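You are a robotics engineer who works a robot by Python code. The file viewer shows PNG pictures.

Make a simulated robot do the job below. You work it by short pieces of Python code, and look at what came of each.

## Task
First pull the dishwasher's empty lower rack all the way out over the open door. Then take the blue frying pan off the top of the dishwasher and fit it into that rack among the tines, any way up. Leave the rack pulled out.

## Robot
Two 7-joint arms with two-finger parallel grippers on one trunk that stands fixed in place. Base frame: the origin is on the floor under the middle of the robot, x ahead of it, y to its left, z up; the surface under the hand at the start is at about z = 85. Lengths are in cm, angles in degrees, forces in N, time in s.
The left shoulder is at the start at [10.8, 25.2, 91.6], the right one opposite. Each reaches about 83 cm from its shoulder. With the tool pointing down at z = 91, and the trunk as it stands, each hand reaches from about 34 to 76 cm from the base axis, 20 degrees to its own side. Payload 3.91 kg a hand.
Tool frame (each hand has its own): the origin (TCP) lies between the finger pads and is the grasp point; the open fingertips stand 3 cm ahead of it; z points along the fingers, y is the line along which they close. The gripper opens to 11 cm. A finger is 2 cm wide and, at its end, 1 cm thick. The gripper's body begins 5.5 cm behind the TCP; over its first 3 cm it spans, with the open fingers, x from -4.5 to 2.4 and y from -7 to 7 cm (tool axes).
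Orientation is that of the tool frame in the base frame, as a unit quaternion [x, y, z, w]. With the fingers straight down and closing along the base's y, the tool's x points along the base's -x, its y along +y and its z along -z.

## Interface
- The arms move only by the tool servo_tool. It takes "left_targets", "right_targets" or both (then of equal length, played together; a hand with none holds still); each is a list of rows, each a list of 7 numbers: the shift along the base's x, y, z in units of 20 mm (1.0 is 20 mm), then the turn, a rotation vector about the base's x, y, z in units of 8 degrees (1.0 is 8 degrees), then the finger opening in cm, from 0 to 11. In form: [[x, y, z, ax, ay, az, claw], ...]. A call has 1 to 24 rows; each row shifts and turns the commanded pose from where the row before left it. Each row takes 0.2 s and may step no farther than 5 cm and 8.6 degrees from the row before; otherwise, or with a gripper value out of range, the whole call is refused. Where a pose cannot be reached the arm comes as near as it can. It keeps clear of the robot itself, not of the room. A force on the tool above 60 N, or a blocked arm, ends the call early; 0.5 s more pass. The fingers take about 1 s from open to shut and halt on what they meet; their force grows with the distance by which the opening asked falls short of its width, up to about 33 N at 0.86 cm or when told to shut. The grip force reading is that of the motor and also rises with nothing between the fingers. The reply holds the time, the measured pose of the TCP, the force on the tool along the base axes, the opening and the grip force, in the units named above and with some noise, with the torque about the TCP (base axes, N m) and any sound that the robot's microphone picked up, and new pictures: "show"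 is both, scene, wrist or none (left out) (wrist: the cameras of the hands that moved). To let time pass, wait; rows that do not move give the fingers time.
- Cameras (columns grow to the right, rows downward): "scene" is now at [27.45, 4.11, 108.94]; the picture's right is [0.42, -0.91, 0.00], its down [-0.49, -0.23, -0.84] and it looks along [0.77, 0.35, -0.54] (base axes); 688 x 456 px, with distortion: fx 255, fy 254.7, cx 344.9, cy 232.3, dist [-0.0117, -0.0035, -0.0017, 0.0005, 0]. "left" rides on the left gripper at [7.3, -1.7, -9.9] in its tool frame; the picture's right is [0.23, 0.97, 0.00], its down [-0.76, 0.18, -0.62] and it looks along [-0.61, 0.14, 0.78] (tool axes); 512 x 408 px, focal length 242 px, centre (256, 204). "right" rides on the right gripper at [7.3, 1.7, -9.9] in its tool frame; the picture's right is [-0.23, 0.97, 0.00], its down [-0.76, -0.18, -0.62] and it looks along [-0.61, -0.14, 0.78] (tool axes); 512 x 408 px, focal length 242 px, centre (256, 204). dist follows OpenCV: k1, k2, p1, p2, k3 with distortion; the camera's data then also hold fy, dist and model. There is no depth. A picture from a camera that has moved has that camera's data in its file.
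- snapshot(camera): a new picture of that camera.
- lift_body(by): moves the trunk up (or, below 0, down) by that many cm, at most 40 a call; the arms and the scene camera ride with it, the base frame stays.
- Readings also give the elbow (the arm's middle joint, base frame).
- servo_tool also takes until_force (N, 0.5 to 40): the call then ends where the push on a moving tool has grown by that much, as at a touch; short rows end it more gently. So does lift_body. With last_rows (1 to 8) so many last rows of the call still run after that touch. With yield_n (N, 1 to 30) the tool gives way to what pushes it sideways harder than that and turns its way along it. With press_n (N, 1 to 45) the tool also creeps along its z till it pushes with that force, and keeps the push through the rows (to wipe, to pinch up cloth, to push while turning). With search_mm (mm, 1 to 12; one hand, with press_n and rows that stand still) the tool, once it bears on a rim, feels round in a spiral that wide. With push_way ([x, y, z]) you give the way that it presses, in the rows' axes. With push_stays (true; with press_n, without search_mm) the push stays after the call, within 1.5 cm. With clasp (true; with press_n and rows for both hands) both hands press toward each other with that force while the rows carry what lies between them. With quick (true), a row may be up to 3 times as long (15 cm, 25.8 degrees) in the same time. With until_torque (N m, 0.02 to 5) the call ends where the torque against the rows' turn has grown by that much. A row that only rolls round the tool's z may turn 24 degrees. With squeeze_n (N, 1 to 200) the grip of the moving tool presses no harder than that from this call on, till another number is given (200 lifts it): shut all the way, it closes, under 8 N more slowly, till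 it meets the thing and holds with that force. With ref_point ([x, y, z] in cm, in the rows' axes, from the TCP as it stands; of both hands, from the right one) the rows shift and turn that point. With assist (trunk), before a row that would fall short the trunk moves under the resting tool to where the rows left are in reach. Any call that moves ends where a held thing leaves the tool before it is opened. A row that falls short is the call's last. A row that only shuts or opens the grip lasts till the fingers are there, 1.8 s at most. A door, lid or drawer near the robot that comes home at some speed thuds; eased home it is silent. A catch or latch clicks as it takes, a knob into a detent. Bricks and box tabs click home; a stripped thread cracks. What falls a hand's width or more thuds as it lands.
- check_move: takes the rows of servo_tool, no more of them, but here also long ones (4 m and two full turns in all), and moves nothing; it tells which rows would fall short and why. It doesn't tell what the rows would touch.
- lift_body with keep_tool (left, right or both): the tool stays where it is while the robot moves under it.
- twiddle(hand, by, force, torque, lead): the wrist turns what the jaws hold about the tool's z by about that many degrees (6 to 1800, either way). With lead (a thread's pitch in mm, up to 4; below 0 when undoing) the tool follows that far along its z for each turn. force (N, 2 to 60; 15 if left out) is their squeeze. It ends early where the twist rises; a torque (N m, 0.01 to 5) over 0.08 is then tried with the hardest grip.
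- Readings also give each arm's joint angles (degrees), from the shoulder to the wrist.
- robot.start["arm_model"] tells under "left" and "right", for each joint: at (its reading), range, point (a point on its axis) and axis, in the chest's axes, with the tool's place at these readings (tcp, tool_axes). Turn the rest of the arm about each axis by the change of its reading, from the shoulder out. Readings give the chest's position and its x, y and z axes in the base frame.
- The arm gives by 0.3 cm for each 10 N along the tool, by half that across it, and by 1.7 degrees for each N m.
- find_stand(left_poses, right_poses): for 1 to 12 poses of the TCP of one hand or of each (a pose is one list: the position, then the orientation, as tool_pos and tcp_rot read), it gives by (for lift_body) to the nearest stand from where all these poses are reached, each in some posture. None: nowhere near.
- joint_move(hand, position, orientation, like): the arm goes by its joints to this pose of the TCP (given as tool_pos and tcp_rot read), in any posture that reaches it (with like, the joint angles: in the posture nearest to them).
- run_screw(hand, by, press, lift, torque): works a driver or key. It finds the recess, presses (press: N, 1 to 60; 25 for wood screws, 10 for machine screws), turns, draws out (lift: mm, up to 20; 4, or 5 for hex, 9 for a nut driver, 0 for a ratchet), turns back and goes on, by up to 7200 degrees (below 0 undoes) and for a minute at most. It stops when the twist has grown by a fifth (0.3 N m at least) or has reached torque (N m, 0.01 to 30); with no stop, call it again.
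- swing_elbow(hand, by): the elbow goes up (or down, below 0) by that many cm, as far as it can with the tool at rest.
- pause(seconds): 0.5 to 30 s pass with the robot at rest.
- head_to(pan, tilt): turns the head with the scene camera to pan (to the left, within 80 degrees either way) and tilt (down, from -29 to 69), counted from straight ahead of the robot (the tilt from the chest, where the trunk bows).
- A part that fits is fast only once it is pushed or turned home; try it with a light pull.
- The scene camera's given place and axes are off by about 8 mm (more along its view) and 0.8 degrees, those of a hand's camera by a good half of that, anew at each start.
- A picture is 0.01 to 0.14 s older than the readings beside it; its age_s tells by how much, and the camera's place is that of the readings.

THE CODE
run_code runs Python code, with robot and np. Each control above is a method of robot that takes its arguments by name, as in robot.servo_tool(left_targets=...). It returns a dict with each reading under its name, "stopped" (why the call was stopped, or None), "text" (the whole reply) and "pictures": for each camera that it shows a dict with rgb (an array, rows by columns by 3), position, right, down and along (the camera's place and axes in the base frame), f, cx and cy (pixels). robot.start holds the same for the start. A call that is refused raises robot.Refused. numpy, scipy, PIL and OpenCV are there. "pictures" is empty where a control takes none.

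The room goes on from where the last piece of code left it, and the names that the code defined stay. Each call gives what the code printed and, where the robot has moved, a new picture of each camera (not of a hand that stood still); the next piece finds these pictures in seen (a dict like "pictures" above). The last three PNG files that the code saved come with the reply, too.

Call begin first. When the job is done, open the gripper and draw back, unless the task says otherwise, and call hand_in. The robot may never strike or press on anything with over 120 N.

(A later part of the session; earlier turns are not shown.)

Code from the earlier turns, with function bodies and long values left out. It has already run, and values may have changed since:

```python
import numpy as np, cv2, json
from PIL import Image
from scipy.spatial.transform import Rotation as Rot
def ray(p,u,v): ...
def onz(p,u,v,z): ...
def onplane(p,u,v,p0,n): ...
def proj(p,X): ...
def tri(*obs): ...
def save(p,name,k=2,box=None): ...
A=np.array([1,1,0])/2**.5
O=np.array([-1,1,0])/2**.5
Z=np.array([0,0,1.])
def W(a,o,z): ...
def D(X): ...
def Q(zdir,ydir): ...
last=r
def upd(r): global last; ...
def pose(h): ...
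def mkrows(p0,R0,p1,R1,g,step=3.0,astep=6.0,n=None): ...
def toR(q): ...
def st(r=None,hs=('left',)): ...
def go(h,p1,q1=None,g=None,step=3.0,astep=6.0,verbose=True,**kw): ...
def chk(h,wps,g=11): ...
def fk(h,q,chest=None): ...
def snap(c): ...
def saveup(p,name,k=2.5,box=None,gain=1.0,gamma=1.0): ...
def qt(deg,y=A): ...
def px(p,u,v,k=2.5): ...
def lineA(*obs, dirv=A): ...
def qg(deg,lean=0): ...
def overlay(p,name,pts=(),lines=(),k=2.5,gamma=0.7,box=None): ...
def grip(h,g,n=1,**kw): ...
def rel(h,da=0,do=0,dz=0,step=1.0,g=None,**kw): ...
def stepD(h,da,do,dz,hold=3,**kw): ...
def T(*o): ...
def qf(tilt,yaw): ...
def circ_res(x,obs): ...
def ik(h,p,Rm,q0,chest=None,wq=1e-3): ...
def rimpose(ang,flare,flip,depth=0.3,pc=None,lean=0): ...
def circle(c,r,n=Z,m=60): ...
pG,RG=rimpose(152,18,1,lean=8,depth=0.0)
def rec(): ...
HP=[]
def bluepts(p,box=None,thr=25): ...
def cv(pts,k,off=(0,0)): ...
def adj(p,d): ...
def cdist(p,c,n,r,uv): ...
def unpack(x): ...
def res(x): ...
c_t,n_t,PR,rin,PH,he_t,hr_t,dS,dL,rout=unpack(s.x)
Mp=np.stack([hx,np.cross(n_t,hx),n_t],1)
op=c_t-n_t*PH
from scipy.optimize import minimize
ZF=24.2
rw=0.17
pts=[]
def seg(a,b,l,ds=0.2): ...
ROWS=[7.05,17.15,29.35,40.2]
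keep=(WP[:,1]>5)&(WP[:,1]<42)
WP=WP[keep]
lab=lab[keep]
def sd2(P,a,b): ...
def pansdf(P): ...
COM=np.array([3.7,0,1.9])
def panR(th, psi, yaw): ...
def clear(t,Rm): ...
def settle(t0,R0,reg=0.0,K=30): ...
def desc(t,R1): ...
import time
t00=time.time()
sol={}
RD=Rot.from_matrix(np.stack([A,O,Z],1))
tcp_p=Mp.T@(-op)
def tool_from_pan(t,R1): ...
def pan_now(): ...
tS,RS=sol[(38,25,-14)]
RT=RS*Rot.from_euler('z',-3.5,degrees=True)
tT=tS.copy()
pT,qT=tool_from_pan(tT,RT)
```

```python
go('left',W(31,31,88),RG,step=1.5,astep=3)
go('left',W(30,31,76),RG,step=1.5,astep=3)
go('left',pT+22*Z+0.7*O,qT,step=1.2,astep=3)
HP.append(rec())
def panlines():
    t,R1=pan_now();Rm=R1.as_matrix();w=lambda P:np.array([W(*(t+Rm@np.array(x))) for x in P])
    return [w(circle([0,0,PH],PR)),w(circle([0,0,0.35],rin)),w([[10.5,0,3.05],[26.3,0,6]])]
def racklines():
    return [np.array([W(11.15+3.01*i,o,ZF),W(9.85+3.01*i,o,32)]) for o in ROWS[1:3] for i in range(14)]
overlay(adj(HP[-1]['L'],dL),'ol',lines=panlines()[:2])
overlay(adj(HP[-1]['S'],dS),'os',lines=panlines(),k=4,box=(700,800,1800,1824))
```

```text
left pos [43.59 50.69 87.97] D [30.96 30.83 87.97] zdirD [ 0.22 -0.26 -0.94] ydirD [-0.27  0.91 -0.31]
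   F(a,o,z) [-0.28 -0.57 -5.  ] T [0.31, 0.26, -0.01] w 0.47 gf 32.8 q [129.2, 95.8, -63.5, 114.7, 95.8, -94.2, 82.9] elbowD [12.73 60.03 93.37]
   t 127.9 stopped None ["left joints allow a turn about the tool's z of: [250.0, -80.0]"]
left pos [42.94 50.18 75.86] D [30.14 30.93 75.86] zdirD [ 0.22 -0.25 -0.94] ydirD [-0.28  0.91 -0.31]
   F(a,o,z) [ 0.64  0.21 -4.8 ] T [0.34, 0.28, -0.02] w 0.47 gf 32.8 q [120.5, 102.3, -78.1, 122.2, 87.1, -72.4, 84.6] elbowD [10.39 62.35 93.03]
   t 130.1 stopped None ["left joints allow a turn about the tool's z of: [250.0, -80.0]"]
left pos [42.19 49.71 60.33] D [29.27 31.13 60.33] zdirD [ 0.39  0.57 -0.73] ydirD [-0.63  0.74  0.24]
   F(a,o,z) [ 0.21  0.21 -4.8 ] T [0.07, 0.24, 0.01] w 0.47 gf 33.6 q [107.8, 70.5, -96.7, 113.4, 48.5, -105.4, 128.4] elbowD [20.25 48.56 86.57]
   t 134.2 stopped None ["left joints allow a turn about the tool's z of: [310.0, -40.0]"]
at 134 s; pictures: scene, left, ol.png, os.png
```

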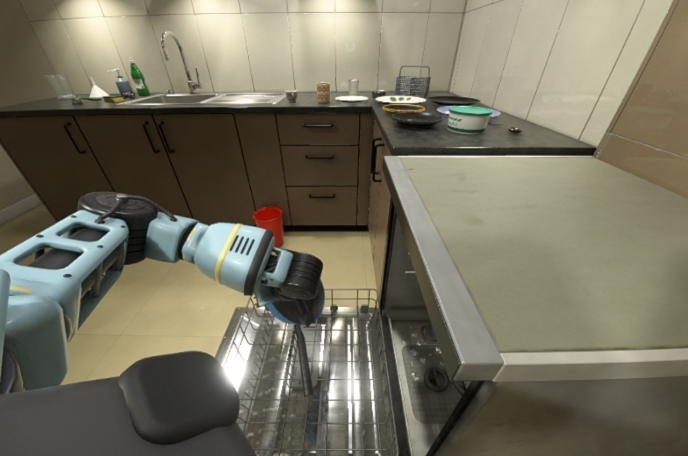

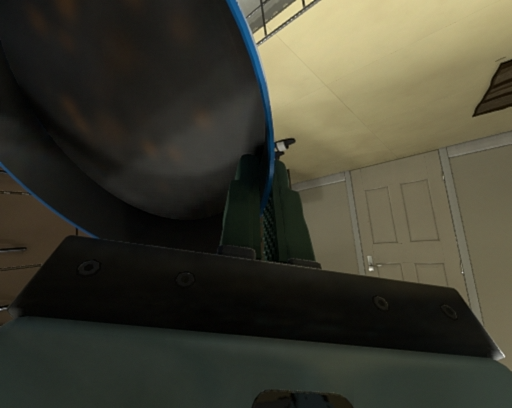

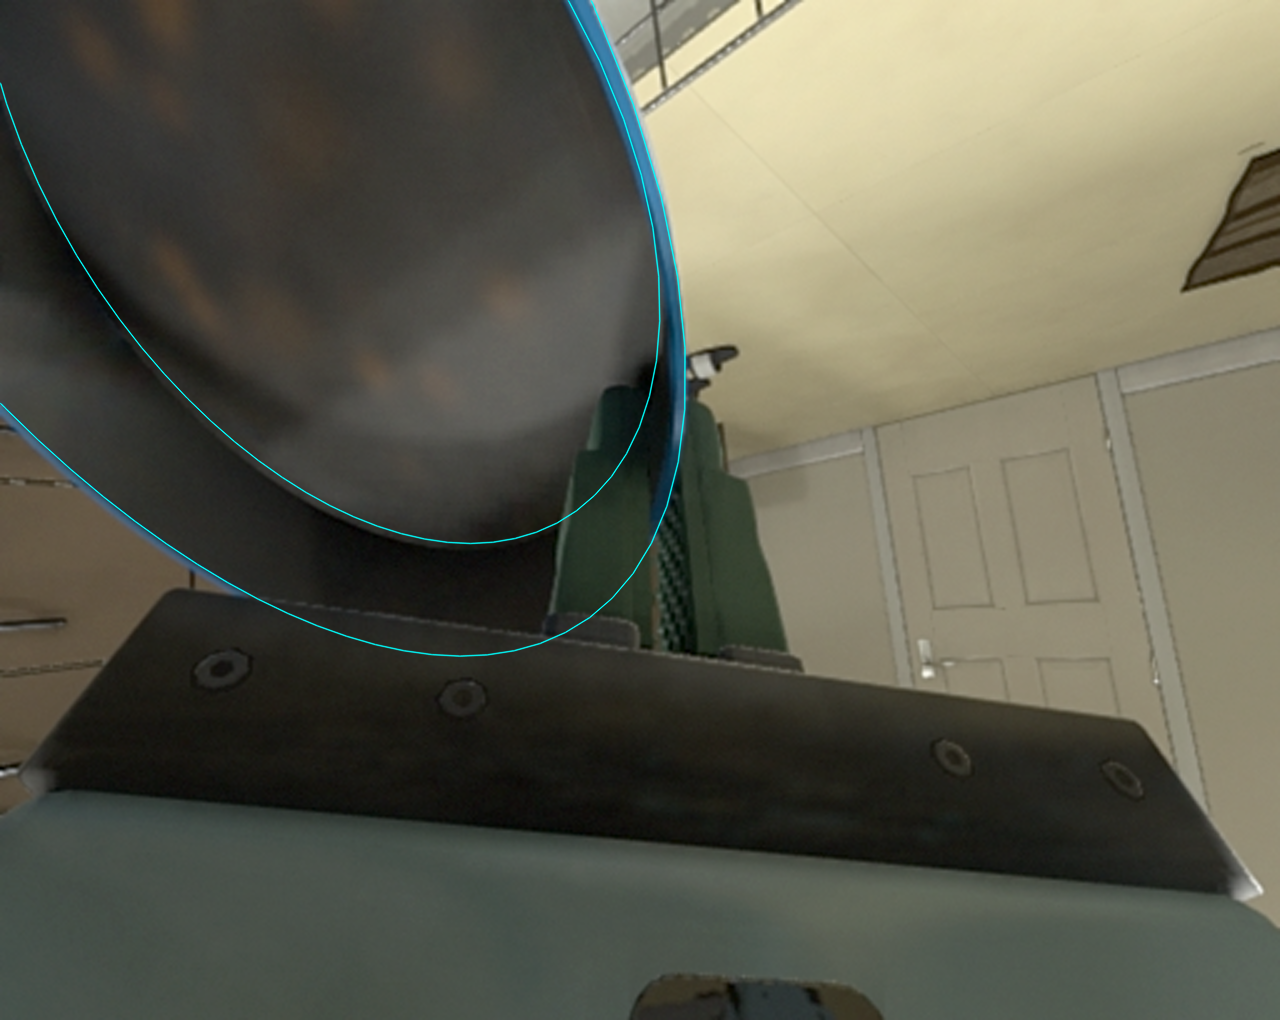

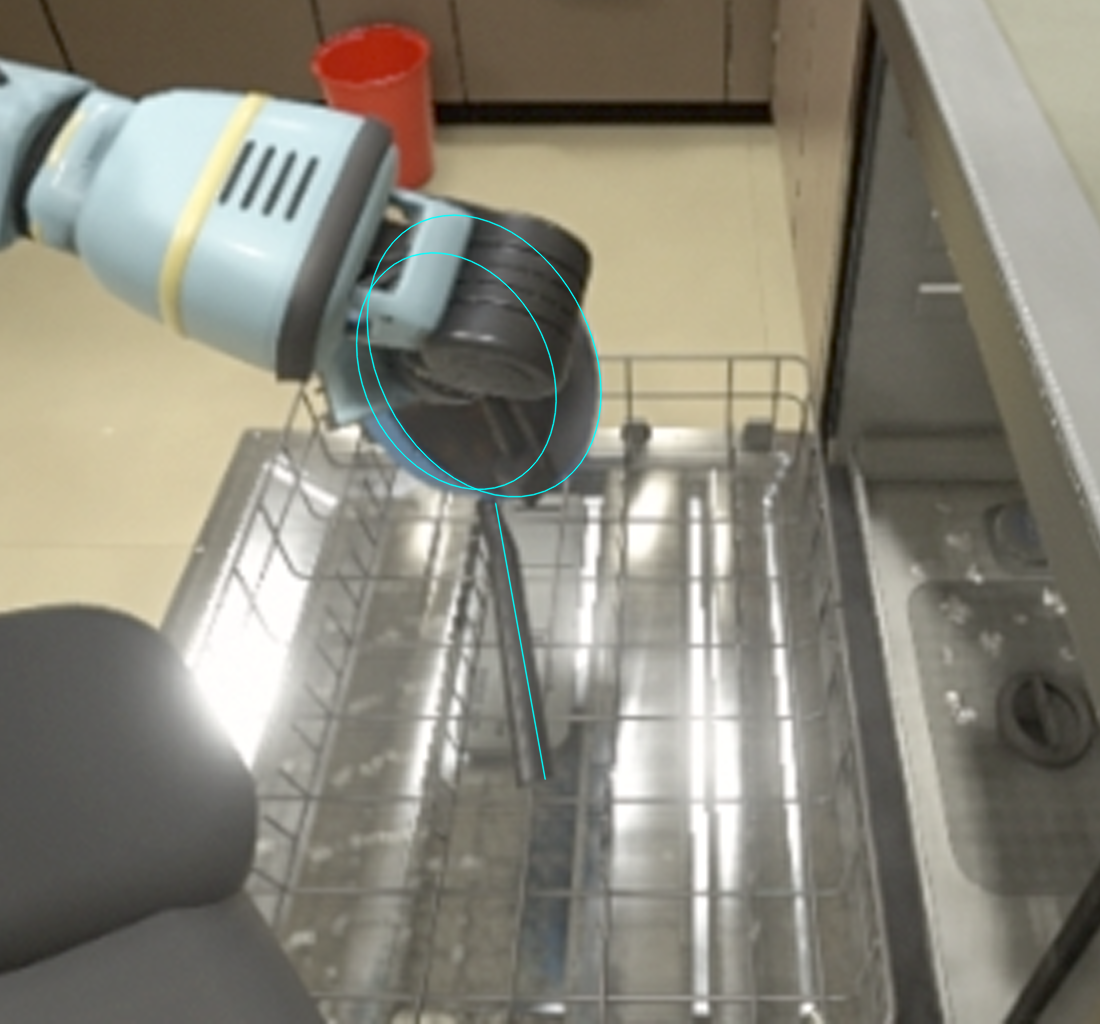

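```python
go('left',pT+9.5*Z+0.7*O,qT,step=1.0,astep=3)
r=upd(robot.pause(seconds=0.6)); st(r)
HP.append(rec()); desc(*pan_now())
overlay(adj(HP[-1]['S'],dS),'os',lines=panlines()+racklines(),k=6,box=(1400,1600,2500,2736))
saveup(HP[-1]['S'],'os2',6,box=(233,266,417,456),gamma=0.7)
```

```text
left pos [42.75 50.02 47.41] D [29.89 30.95 47.41] zdirD [ 0.39  0.57 -0.72] ydirD [-0.63  0.74  0.25]
   F(a,o,z) [-0.28  0.99 -4.7 ] T [0.03, 0.26, -0.01] w 0.47 gf 32.7 q [96.4, 59.0, -101.0, 94.6, 42.6, -91.7, 133.1] elbowD [20.19 43.72 80.57]
   t 137.9 stopped None ["left joints allow a turn about the tool's z of: [320.0, -40.0]"]
left pos [42.74 50.   47.42] D [29.87 30.94 47.42] zdirD [ 0.39  0.57 -0.72] ydirD [-0.63  0.74  0.25]
   F(a,o,z) [ 0.64 -0.07 -4.5 ] T [0.04, 0.29, 0.01] w 0.47 gf 33.1 q [96.4, 59.0, -101.0, 94.6, 42.6, -91.7, 133.1] elbowD [20.19 43.72 80.57]
   t 138.5 stopped None []
 origin [37.25 27.92 40.34] tilt 48.5 yaw -10.1 com [33.56 26.   40.35] handle end [11.98 19.86 35.45] tcp [29.87 30.94 47.42] min 2.95 []
at 139 s; pictures: scene, left, os.png, os2.png
```

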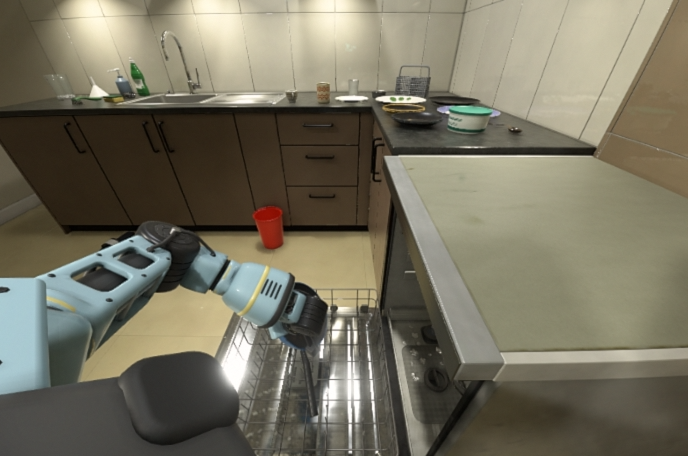

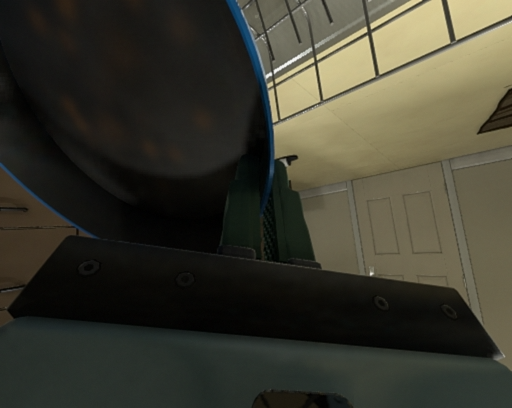

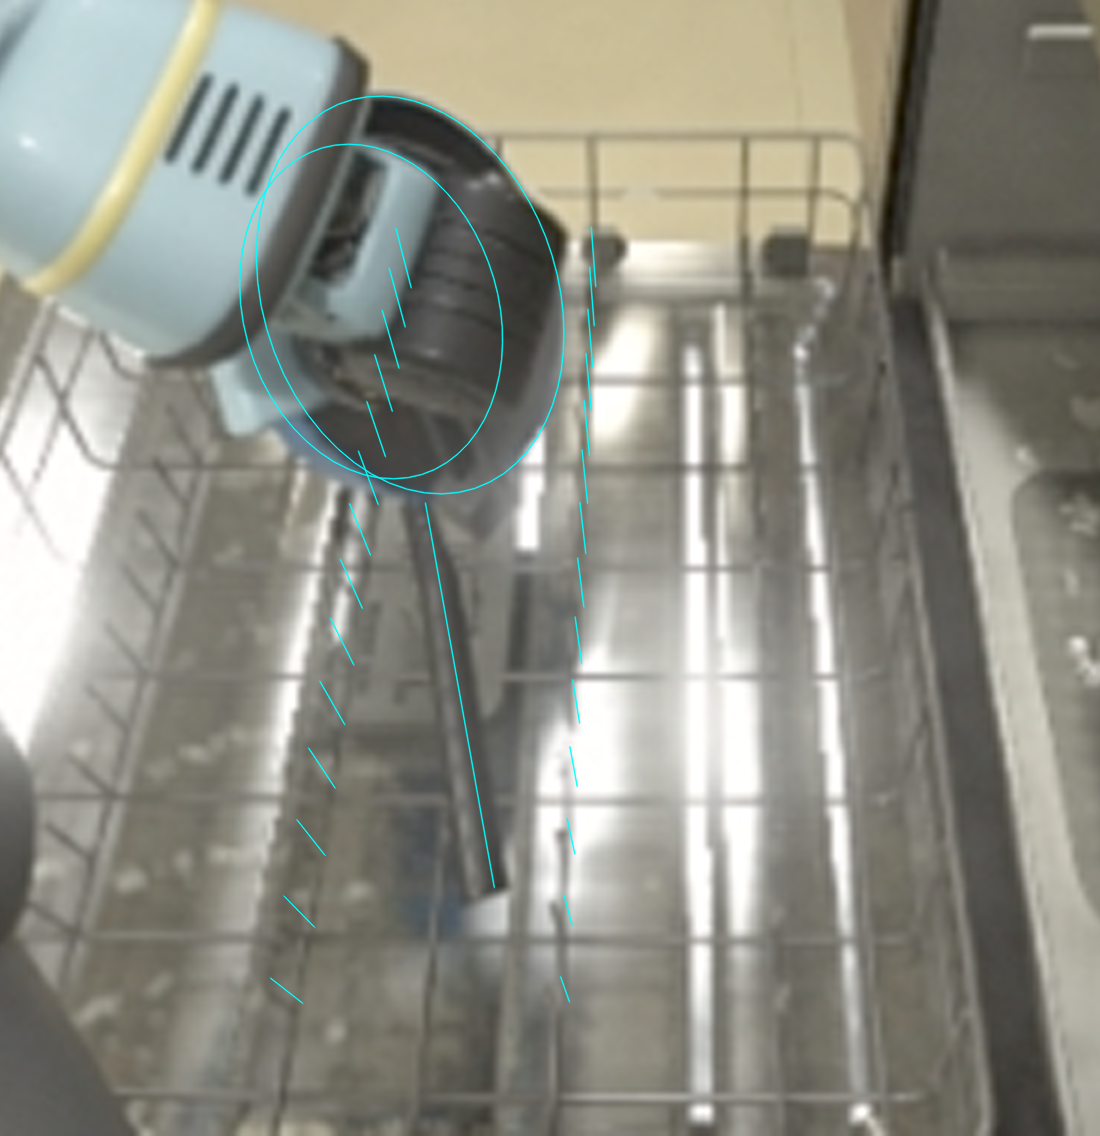

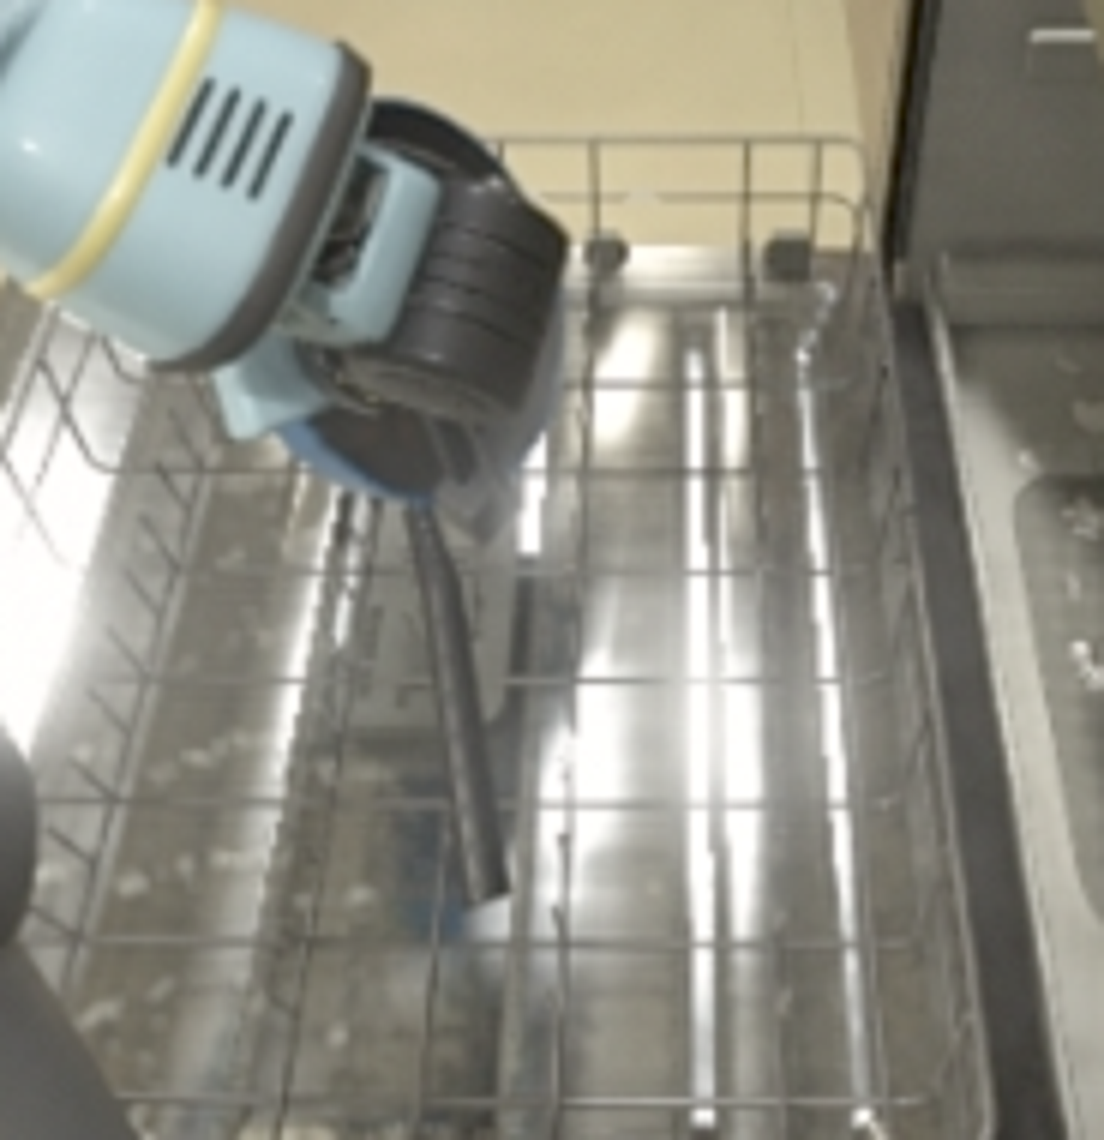

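```python
def contact():
    r=upd(robot.pause(seconds=0.8))
    t,R1=pan_now(); p,R=pose('left')
    F=RD.inv().apply(r['left_contact_force']);Tq=RD.inv().apply(r['left_ft_torque'])
    com=t+R1.as_matrix()@COM-D(p); Wg=np.array([0,0,-4.65])
    Fc=F-Wg;Tc=Tq-np.cross(com/100,Wg)
    print('contact F',Fc,'T',Tc,'w',r['left_width']); desc(t,R1)
    return Fc,Tc
contact()
go('left',pT-0.3*Z+0.7*O,qT,step=0.4,until_force=2.5)
contact()
```

```text
contact F [-0.78  0.49  0.15] T [-0.01 -0.01 -0.02] w 0.47
 origin [37.25 27.92 40.34] tilt 48.5 yaw -10.1 com [33.56 26.   40.35] handle end [11.98 19.86 35.45] tcp [29.87 30.94 47.42] min 2.95 []
left pos [42.93 49.63 39.66] D [29.74 30.55 39.66] zdirD [ 0.39  0.58 -0.72] ydirD [-0.64  0.73  0.24]
   F(a,o,z) [-0.57 -0.99 -2.4 ] T [-0.07, 0.16, -0.02] w 0.47 gf 33.0 q [89.4, 49.4, -102.1, 78.2, 41.0, -83.0, 134.5] elbowD [18.77 40.1  76.03]
   t 144.2 stopped stopped in row 22 (left hand): the force on the tool changed by as much as was asked; the commanded pose now lies on the row's line, as far along as the tool got ["left joints allow a turn about the tool's z of: [320.0, -40.0]", "stopped in row 22 (left hand): the force on the tool changed by as much as was asked; the commanded pose now lies on the row's line, as far along as the tool got"]
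contact F [ 0.78 -0.78  1.95] T [-0.09 -0.01 -0.03] w 0.47
 origin [37.21 27.59 32.63] tilt 48.7 yaw -9.9 com [33.53 25.65 32.61] handle end [12.04 19.33 27.54] tcp [29.75 30.54 39.66] min 0.43 []
at 145 s; pictures: scene, left
```

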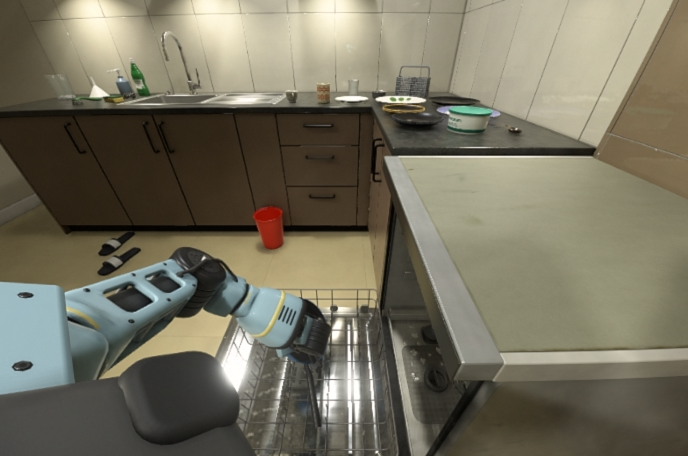

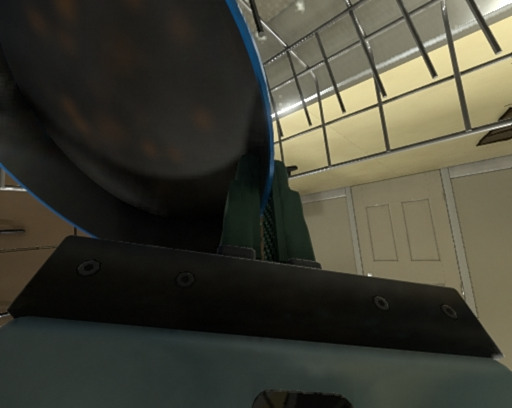

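```python
def movepan(t,R1,**kw):
    p,q=tool_from_pan(t,R1); return go('left',p,q,verbose=False,**kw)
def rotabout(t,R1,c,axis,deg):
    Rr=Rot.from_rotvec(np.array(axis,float)/np.linalg.norm(axis)*np.radians(deg)); c=np.array(c,float)
    return c+Rr.apply(t-c),Rr*R1
t,R1=pan_now();n=R1.as_matrix()[:,2]
t,R1=rotabout(t+0.2*n,R1,[28,29.35,32],[1,0,0],2.5)
movepan(t,R1,step=0.3,astep=0.8)
contact()
t,R1=pan_now();n=R1.as_matrix()[:,2]
d=np.cross([1,0,0],n);d/=np.linalg.norm(d);d*=-np.sign(d[2]);print(d)
r=movepan(t+2.2*d,R1,step=0.15,until_force=2.5);print(r['stopped'])
contact()
```

```text
contact F [ 0.57  0.28 -0.05] T [-0.02 -0.03  0.01] w 0.47
 origin [37.28 27.56 32.48] tilt 51.1 yaw -9.4 com [33.6  25.62 32.39] handle end [12.1  19.52 27.1 ] tcp [29.83 30.2  39.65] min 0.46 []
[ 0.   -0.63 -0.77]
stopped in row 12 (left hand): the force on the tool changed by as much as was asked; the commanded pose now lies on the row's line, as far along as the tool got
contact F [-0.    0.99 -0.05] T [0.09 0.04 0.05] w 0.47
 origin [37.24 26.85 31.54] tilt 51.3 yaw -9.3 com [33.57 24.9  31.43] handle end [12.08 18.78 26.1 ] tcp [29.78 29.44 38.71] min -0.06 ['r2t9']
at 151 s; pictures: scene, left
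```

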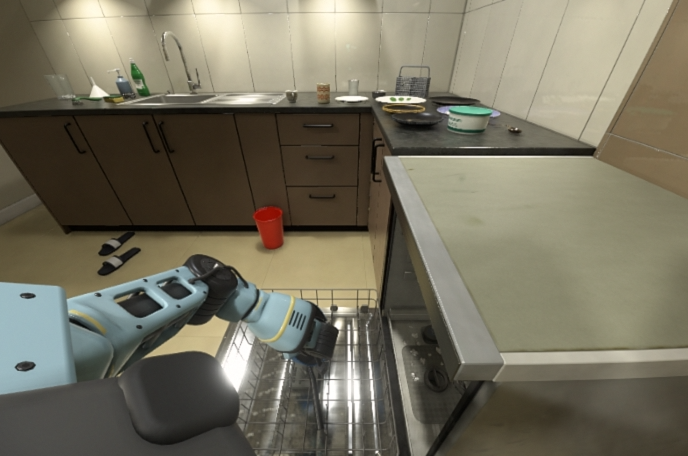

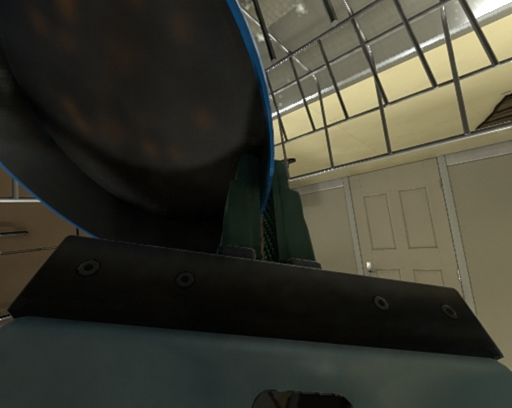

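```python
t,R1=pan_now()
r=movepan(t+np.array([0,0.15,0]),R1,step=0.15)
t,R1=pan_now()
r=movepan(t+np.array([0,0.0,-1.0]),R1,step=0.1,until_force=3.5);print(r['stopped'])
contact()
```

```text
stopped in row 4 (left hand): the force on the tool changed by as much as was asked; the commanded pose now lies on the row's line, as far along as the tool got
contact F [-0.21 -0.64  0.75] T [-0.01 -0.06  0.  ] w 0.47
 origin [37.28 26.75 31.43] tilt 51.1 yaw -9.4 com [33.61 24.8  31.33] handle end [12.11 18.68 26.02] tcp [29.83 29.37 38.59] min -0.18 ['r2t10', 'r2t9']
at 153 s; pictures: scene
```

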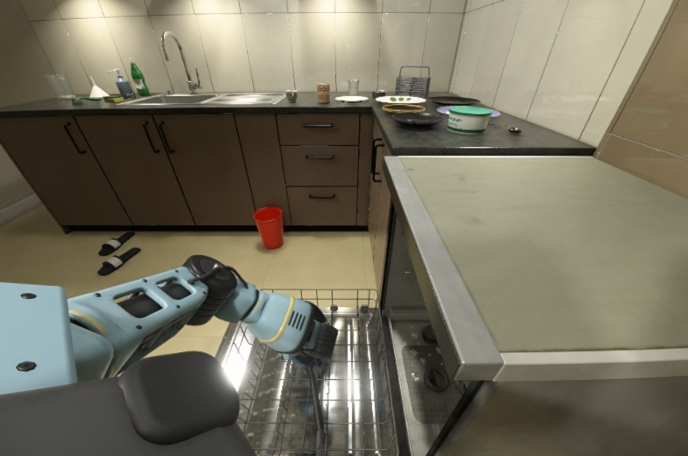

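```python
for i in range(6):
    upd(robot.servo_tool(left_targets=[[0,0,-0.05,0,0,0,0]]))
    Fc,Tc=contact()
    if Fc[2]>4.0 or np.linalg.norm(Fc)>7: break
Sx=snap('scene');saveup(Sx,'os2',6,box=(233,266,417,456),gamma=0.7)
```

```text
contact F [ 0.92 -1.77  3.55] T [-0.06 -0.04  0.07] w 0.47
 origin [37.29 26.75 31.43] tilt 51.2 yaw -9.5 com [33.61 24.8  31.32] handle end [12.13 18.7  25.96] tcp [29.82 29.37 38.58] min -0.17 ['r2t10', 'r2t9']
contact F [-0.85 -1.27  6.15] T [-0.01 -0.1   0.11] w 0.47
 origin [37.24 26.73 31.38] tilt 51.2 yaw -9.3 com [33.57 24.78 31.27] handle end [12.09 18.62 25.95] tcp [29.78 29.34 38.54] min -0.17 ['r2t10', 'r2t9', 'x5']
at 156 s; pictures: scene, os2.png
```

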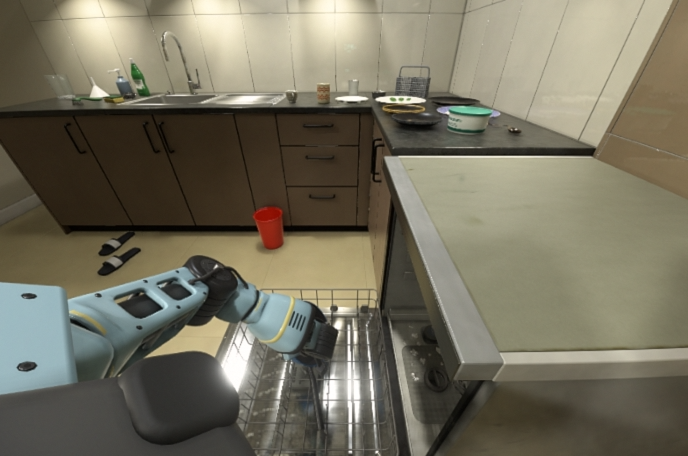

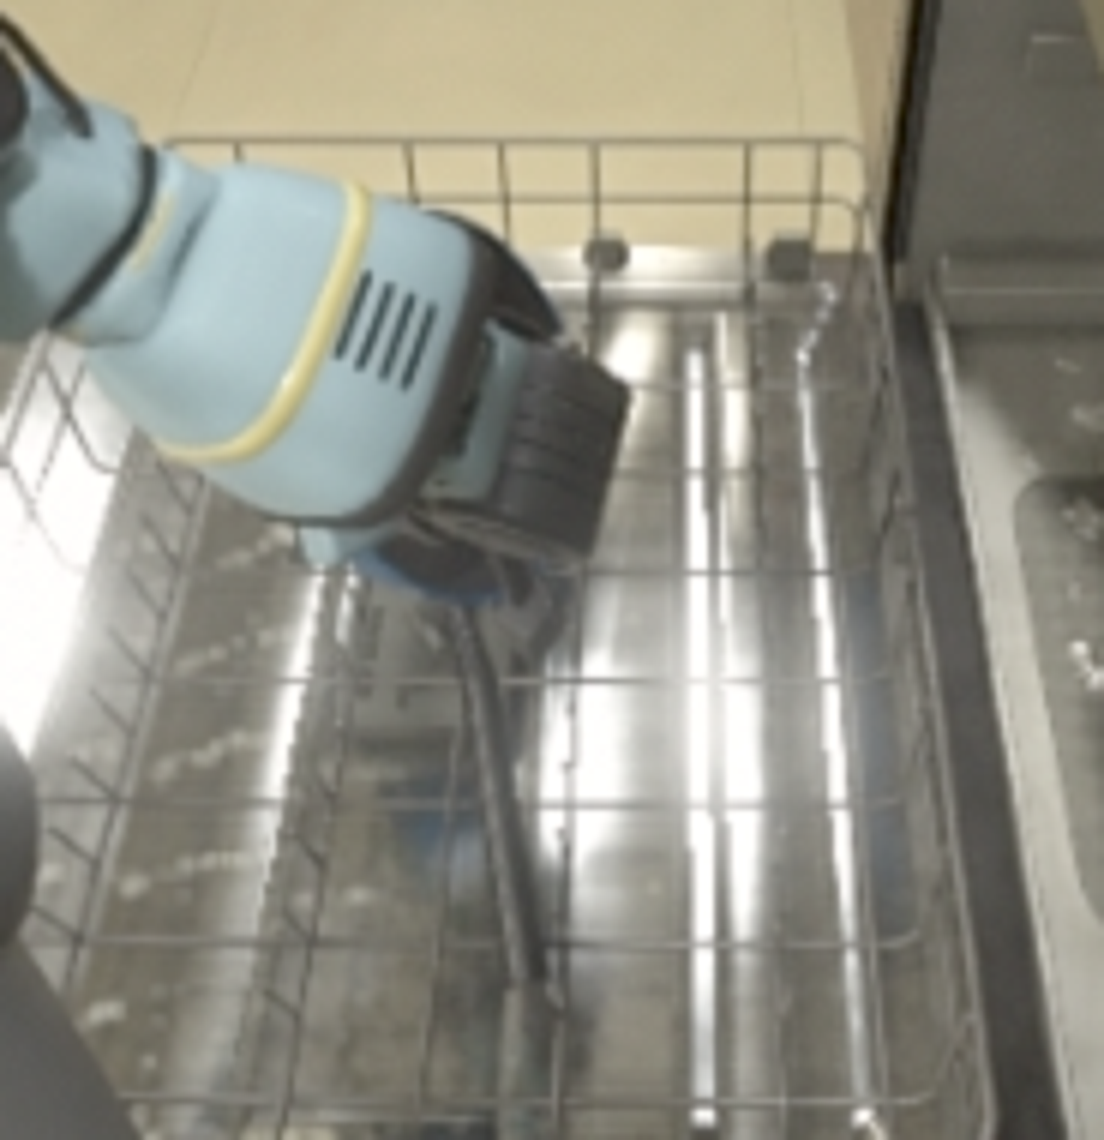

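```python
upd(robot.servo_tool(left_targets=[[0,0,0.1,0,0,0,0]]))
contact()
t,R1=pan_now();n=R1.as_matrix()[:,2]
t,R1=rotabout(t+0.05*n,R1,[28,29.35,32.2],[1,0,0],2.0)
R1=R1*Rot.from_euler('z',-1.2,degrees=True)
movepan(t,R1,step=0.3,astep=0.6)
Fc,Tc=contact()
n=R1.as_matrix()[:,2];d=np.cross([1,0,0],n);d/=np.linalg.norm(d);d*=-np.sign(d[2])
for i in range(8):
    if np.linalg.norm(Fc)>2.5: break
    dd=RD.apply(d*0.12)/2
    upd(robot.servo_tool(left_targets=[[float(dd[0]),float(dd[1]),float(dd[2]),0,0,0,0]]))
    Fc,Tc=contact()
```

```text
contact F [-1.27 -0.99  1.35] T [-0.01  0.03  0.04] w 0.47
 origin [37.27 26.75 31.4 ] tilt 51.1 yaw -9.2 com [33.6 24.8 31.3] handle end [12.11 18.63 26.04] tcp [29.82 29.37 38.57] min -0.17 ['r2t10', 'r2t9']
contact F [ 0.85 -0.14 -0.55] T [-0.05 -0.03  0.02] w 0.47
 origin [37.15 26.77 31.31] tilt 53.0 yaw -8.9 com [33.45 24.88 31.22] handle end [11.76 19.24 26.16] tcp [29.89 29.22 38.73] min -0.21 ['r2t9', 'x5']
contact F [0.14 0.   0.05] T [-0.05 -0.02  0.01] w 0.47
 origin [37.18 26.67 31.21] tilt 53.0 yaw -8.9 com [33.48 24.78 31.12] handle end [11.79 19.14 26.06] tcp [29.92 29.13 38.63] min -0.33 ['r2t9', 'x5']
contact F [ 0.14 -0.42  0.25] T [-0.03 -0.02 -0.03] w 0.47
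 origin [37.15 26.5  31.05] tilt 53.0 yaw -8.9 com [33.45 24.61 30.96] handle end [11.76 18.97 25.9 ] tcp [29.89 28.96 38.47] min -0.4 ['r2t10', 'r2t9', 'x5']
contact F [-0.57 -0.14  0.95] T [ 0.   -0.    0.01] w 0.47
 origin [37.09 26.61 31.06] tilt 53.1 yaw -8.9 com [33.39 24.71 30.97] handle end [11.71 19.08 25.89] tcp [29.83 29.05 38.48] min -0.42 ['r2t9', 'x5']
contact F [-1.06  2.47  2.85] T [-0.   -0.05  0.  ] w 0.47
 origin [37.07 26.61 31.04] tilt 53.3 yaw -9.1 com [33.36 24.73 30.93] handle end [11.68 19.15 25.81] tcp [29.8  29.05 38.45] min -0.39 ['r2t9', 'x5']
at 164 s; pictures: scene, left
```

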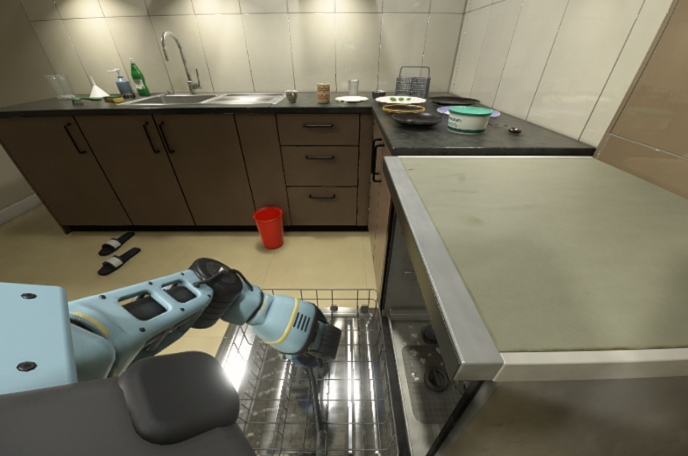

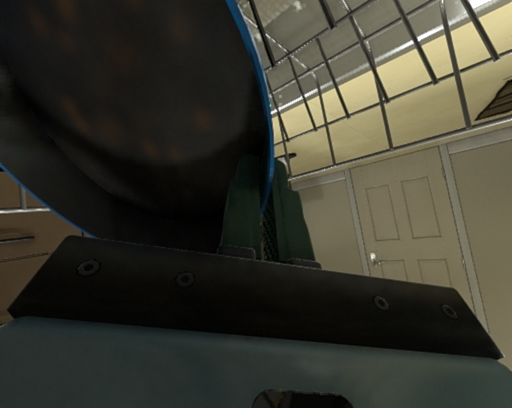

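```python
upd(robot.servo_tool(left_targets=[[0,0,-0.03,0,0,0,0]]))
contact()
Lh=snap('left')
for g in (0.35,0.6,0.9,1.3):
    grip('left',g,3)
Li=snap('left')
overlay(adj(Li,dL),'oi',lines=panlines()[:2],gamma=0.55)
```

```text
contact F [-3.46  3.18  7.15] T [-0.11 -0.07 -0.04] w 0.47
 origin [37.04 26.41 31.  ] tilt 53.3 yaw -9.1 com [33.34 24.53 30.89] handle end [11.65 18.95 25.77] tcp [29.77 28.85 38.41] min -0.42 ['r2t10', 'r2t8', 'r2t9', 'x4', 'x5']
left pos [44.26 48.48 38.59] D [29.87 28.79 38.59] zdirD [ 0.38  0.63 -0.68] ydirD [-0.62  0.72  0.31]
   F(a,o,z) [-1.06 -0.35 -2.1 ] T [-0.02, 0.05, -0.03] w 0.53 gf 5.2 q [88.4, 43.3, -101.1, 70.5, 41.9, -85.5, 130.1] elbowD [17.98 37.05 74.24]
   t 166.3 stopped None ["left joints allow a turn about the tool's z of: [310.0, -50.0]"]
left pos [44.06 48.6  38.39] D [29.81 29.02 38.39] zdirD [ 0.38  0.63 -0.67] ydirD [-0.62  0.72  0.32]
   F(a,o,z) [-2.12  1.27  0.3 ] T [0.0, 0.06, 0.0] w 0.69 gf 1.2 q [88.3, 43.2, -101.2, 70.2, 41.9, -85.7, 130.0] elbowD [17.8  36.98 74.2 ]
   t 167.1 stopped None ["left joints allow a turn about the tool's z of: [310.0, -50.0]"]
left pos [44.16 48.55 38.46] D [29.85 28.91 38.46] zdirD [ 0.39  0.63 -0.67] ydirD [-0.62  0.72  0.32]
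   F(a,o,z) [-0.71 -0.57 -0.3 ] T [-0.02, -0.01, 0.01] w 0.86 gf 0.5 q [88.3, 43.1, -101.1, 70.0, 41.8, -85.6, 130.0] elbowD [17.8  36.98 74.2 ]
   t 167.9 stopped None ["left joints allow a turn about the tool's z of: [310.0, -50.0]"]
left pos [44.17 48.55 38.47] D [29.85 28.91 38.47] zdirD [ 0.39  0.63 -0.67] ydirD [-0.62  0.72  0.32]
   F(a,o,z) [-0.35 -0.35  0.5 ] T [-0.02, -0.01, 0.0] w 1.25 gf 0.1 q [88.3, 43.1, -101.1, 70.0, 41.8, -85.6, 130.0] elbowD [17.8  36.98 74.2 ]
   t 168.9 stopped None ["left joints allow a turn about the tool's z of: [310.0, -50.0]"]
at 169 s; pictures: scene, left, oi.png
```

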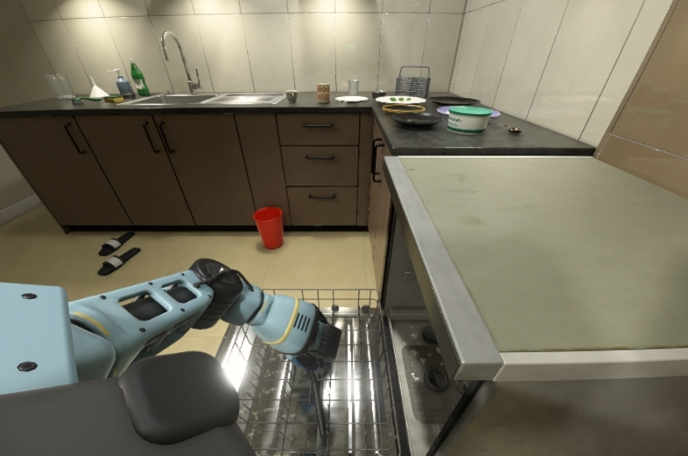

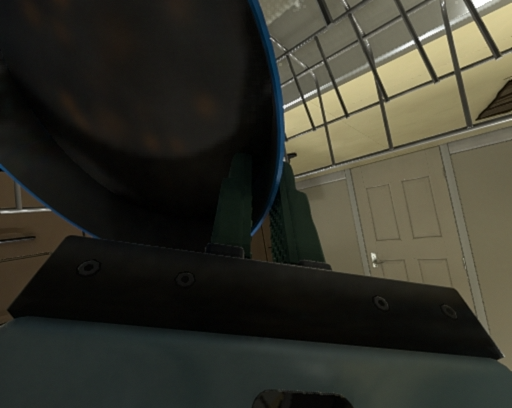

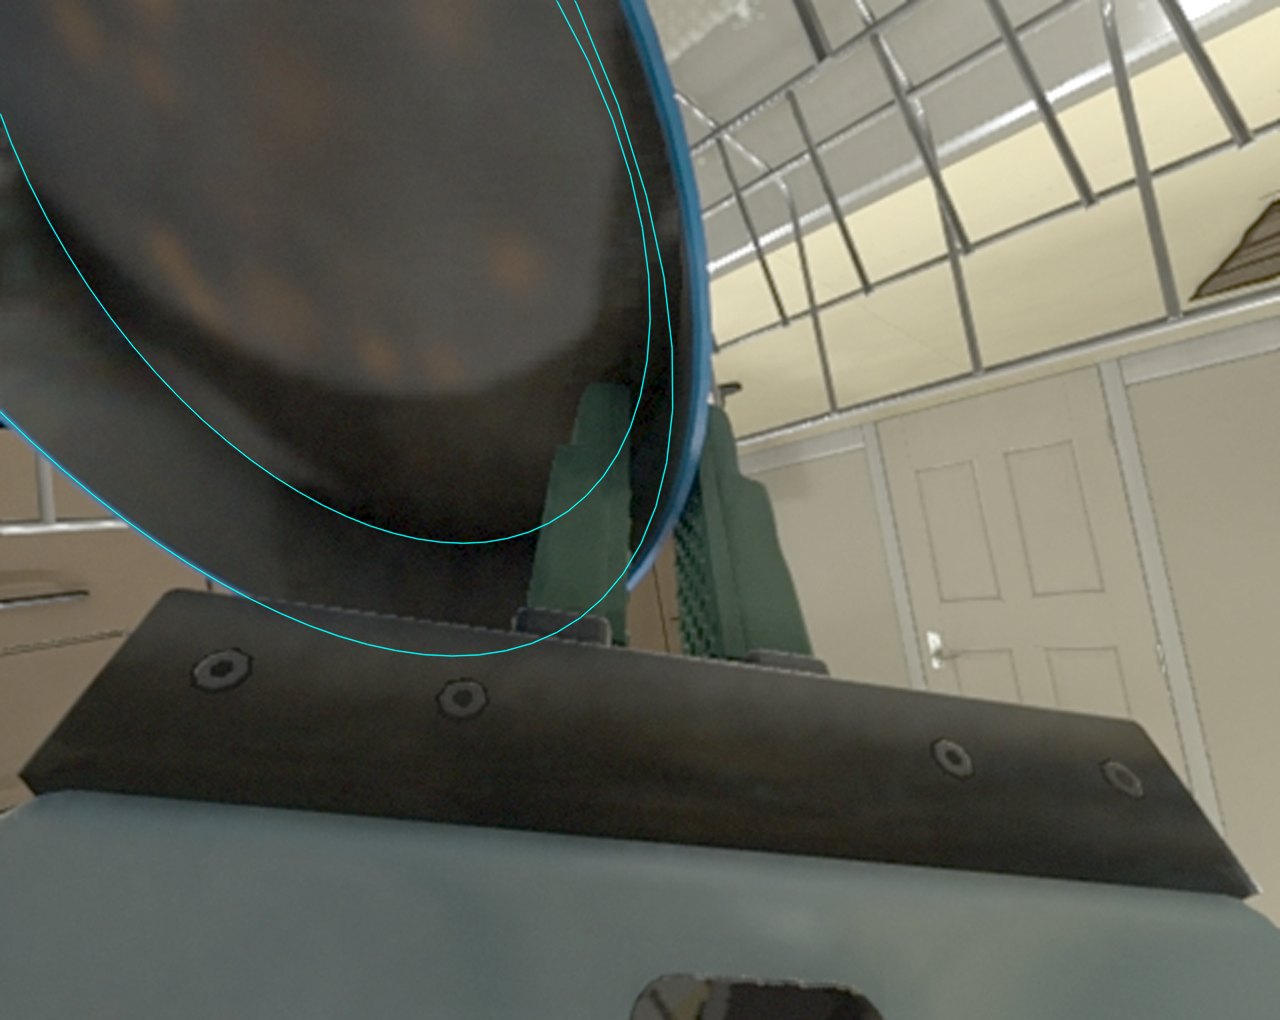

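```python
grip('left',2.0,3)
grip('left',3.0,3)
r=upd(robot.pause(seconds=1.5)); st(r)
Lj=snap('left')
im=np.zeros((408,512,3),np.uint8)
for i,p in enumerate([Lh,Li,Lj]): im[...,i]=bluepts(p,(0,0,320,260),thr=5)*255
Image.fromarray(im[:260,:320]).resize((960,780),Image.NEAREST).save('diff.png')
saveup(Lj,'oi',2,gamma=0.55)
```

```text
left pos [44.17 48.55 38.46] D [29.85 28.91 38.46] zdirD [ 0.39  0.63 -0.67] ydirD [-0.62  0.72  0.32]
   F(a,o,z) [-0.92 -0.07  0.3 ] T [0.04, -0.01, 0.03] w 2.06 gf 0.2 q [88.3, 43.1, -101.1, 70.0, 41.8, -85.6, 130.0] elbowD [17.8  36.98 74.2 ]
   t 169.9 stopped None ["left joints allow a turn about the tool's z of: [310.0, -50.0]"]
left pos [44.17 48.55 38.47] D [29.85 28.91 38.47] zdirD [ 0.39  0.63 -0.67] ydirD [-0.62  0.72  0.32]
   F(a,o,z) [-1.77 -0.21 -0.2 ] T [-0.03, 0.01, -0.04] w 3.03 gf 0.0 q [88.3, 43.1, -101.1, 70.0, 41.8, -85.6, 130.0] elbowD [17.8  36.98 74.2 ]
   t 170.9 stopped None ["left joints allow a turn about the tool's z of: [310.0, -50.0]"]
left pos [44.17 48.55 38.46] D [29.85 28.91 38.46] zdirD [ 0.39  0.63 -0.67] ydirD [-0.62  0.72  0.32]
   F(a,o,z) [-0.57  0.14 -0.7 ] T [-0.01, 0.0, -0.01] w 3.03 gf 0.1 q [88.3, 43.1, -101.1, 70.0, 41.8, -85.6, 130.0] elbowD [17.8  36.98 74.2 ]
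   t 172.4 stopped None []
at 172 s; pictures: scene, left, diff.png, oi.png
```

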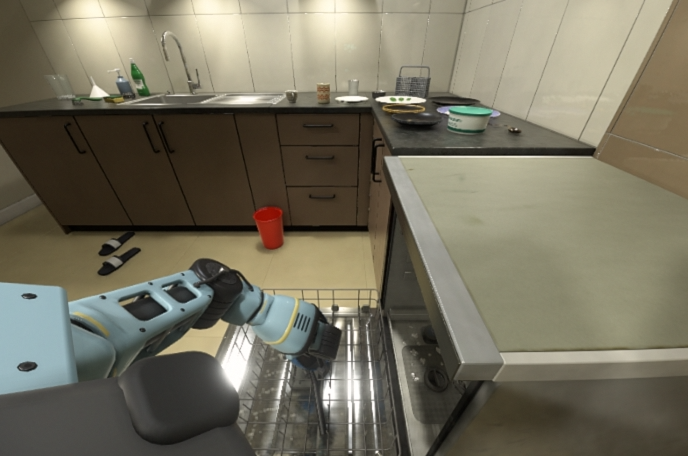

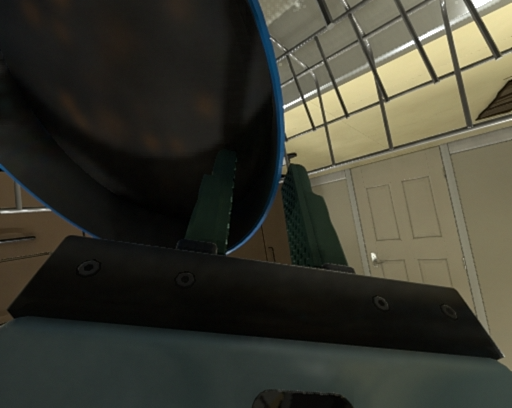

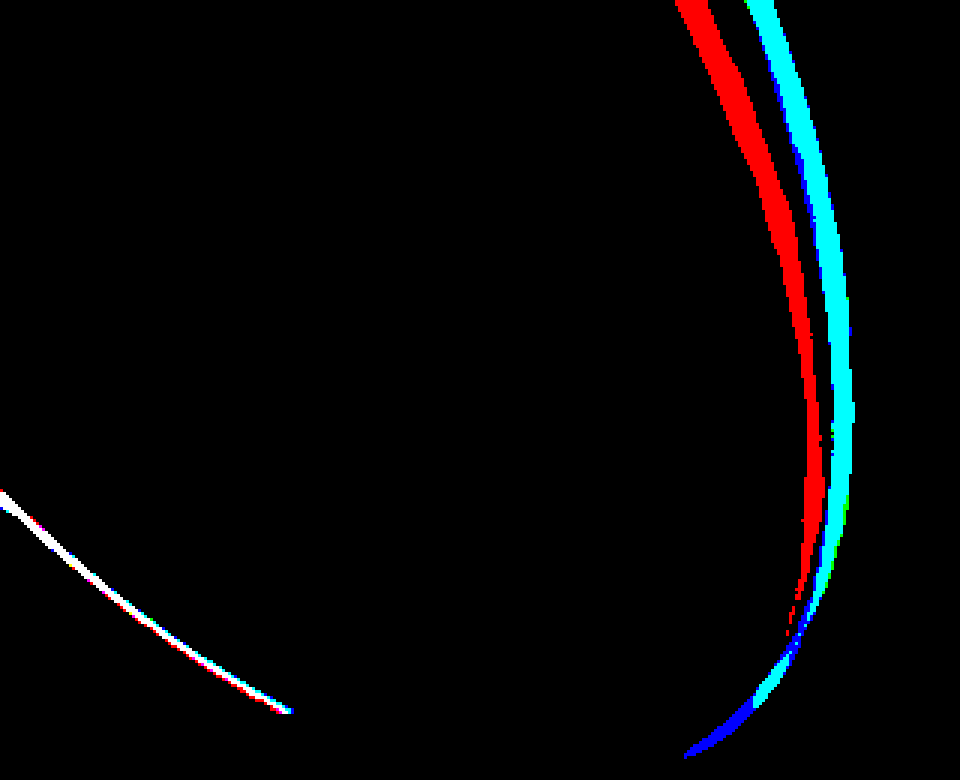

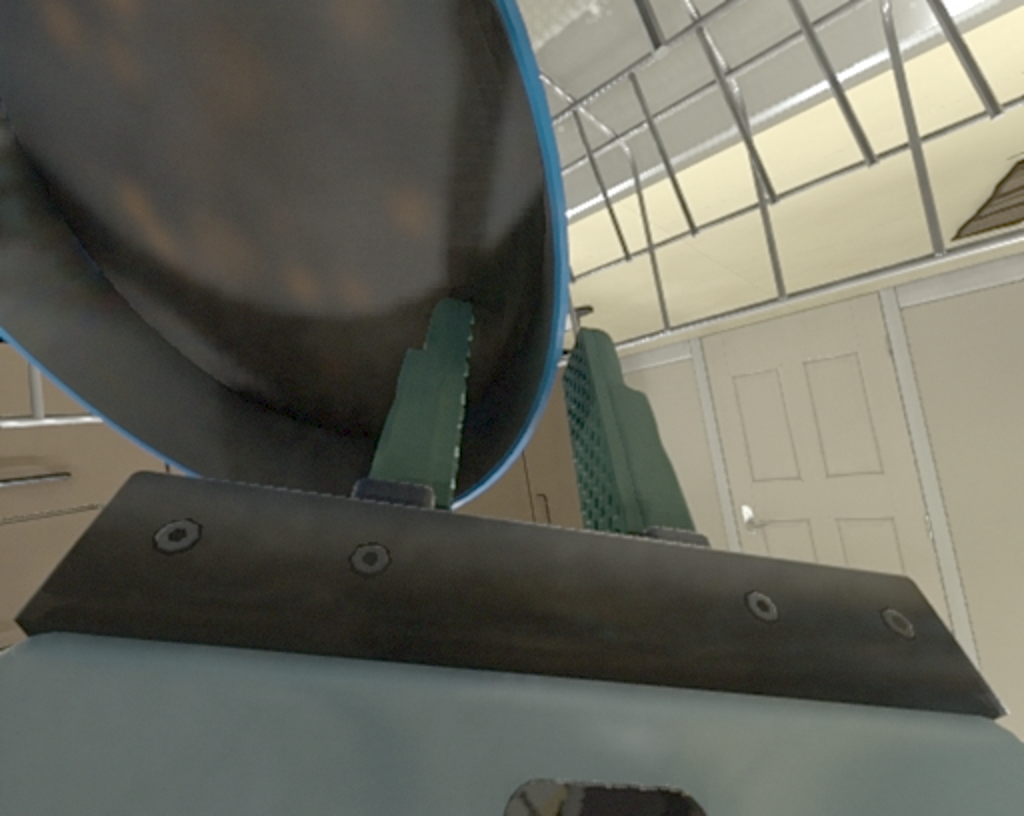

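```python
p,R=pose('left');M=R.as_matrix()
go('left',p-5.5*M[:,2]+0.2*M[:,1],R,step=0.6,until_force=4)
if not last['stopped']:
    rel('left',0,1,9,step=1.0,until_force=6)
if not last['stopped']:
    chk('left',[(W(16,24,56),Q(-Z+0.15*A,O))])
Lk=snap('left'); saveup(Lk,'lk',2.5,gamma=0.65)
```

```text
left pos [45.19 44.82 41.92] D [27.94 25.55 41.92] zdirD [ 0.39  0.63 -0.67] ydirD [-0.62  0.72  0.32]
   F(a,o,z) [ 0.14  0.85 -0.7 ] T [0.0, 0.0, 0.01] w 3.03 gf 0.0 q [91.0, 43.5, -99.1, 78.5, 42.5, -94.1, 132.0] elbowD [18.64 36.4  75.05]
   t 175.1 stopped None ["left joints allow a turn about the tool's z of: [310.0, -110.0]"]
left pos [44.37 45.29 50.95] D [27.69 26.46 50.95] zdirD [ 0.39  0.63 -0.67] ydirD [-0.62  0.72  0.32]
   F(a,o,z) [-0.57 -0.71 -0.2 ] T [-0.02, -0.03, 0.0] w 3.03 gf 0.0 q [98.5, 53.8, -98.0, 96.8, 45.7, -104.2, 132.2] elbowD [20.37 40.78 79.96]
   t 179.2 stopped None ["left joints allow a turn about the tool's z of: [320.0, -50.0]"]
every row is in reach
at 179 s; pictures: scene, left, lk.png
```

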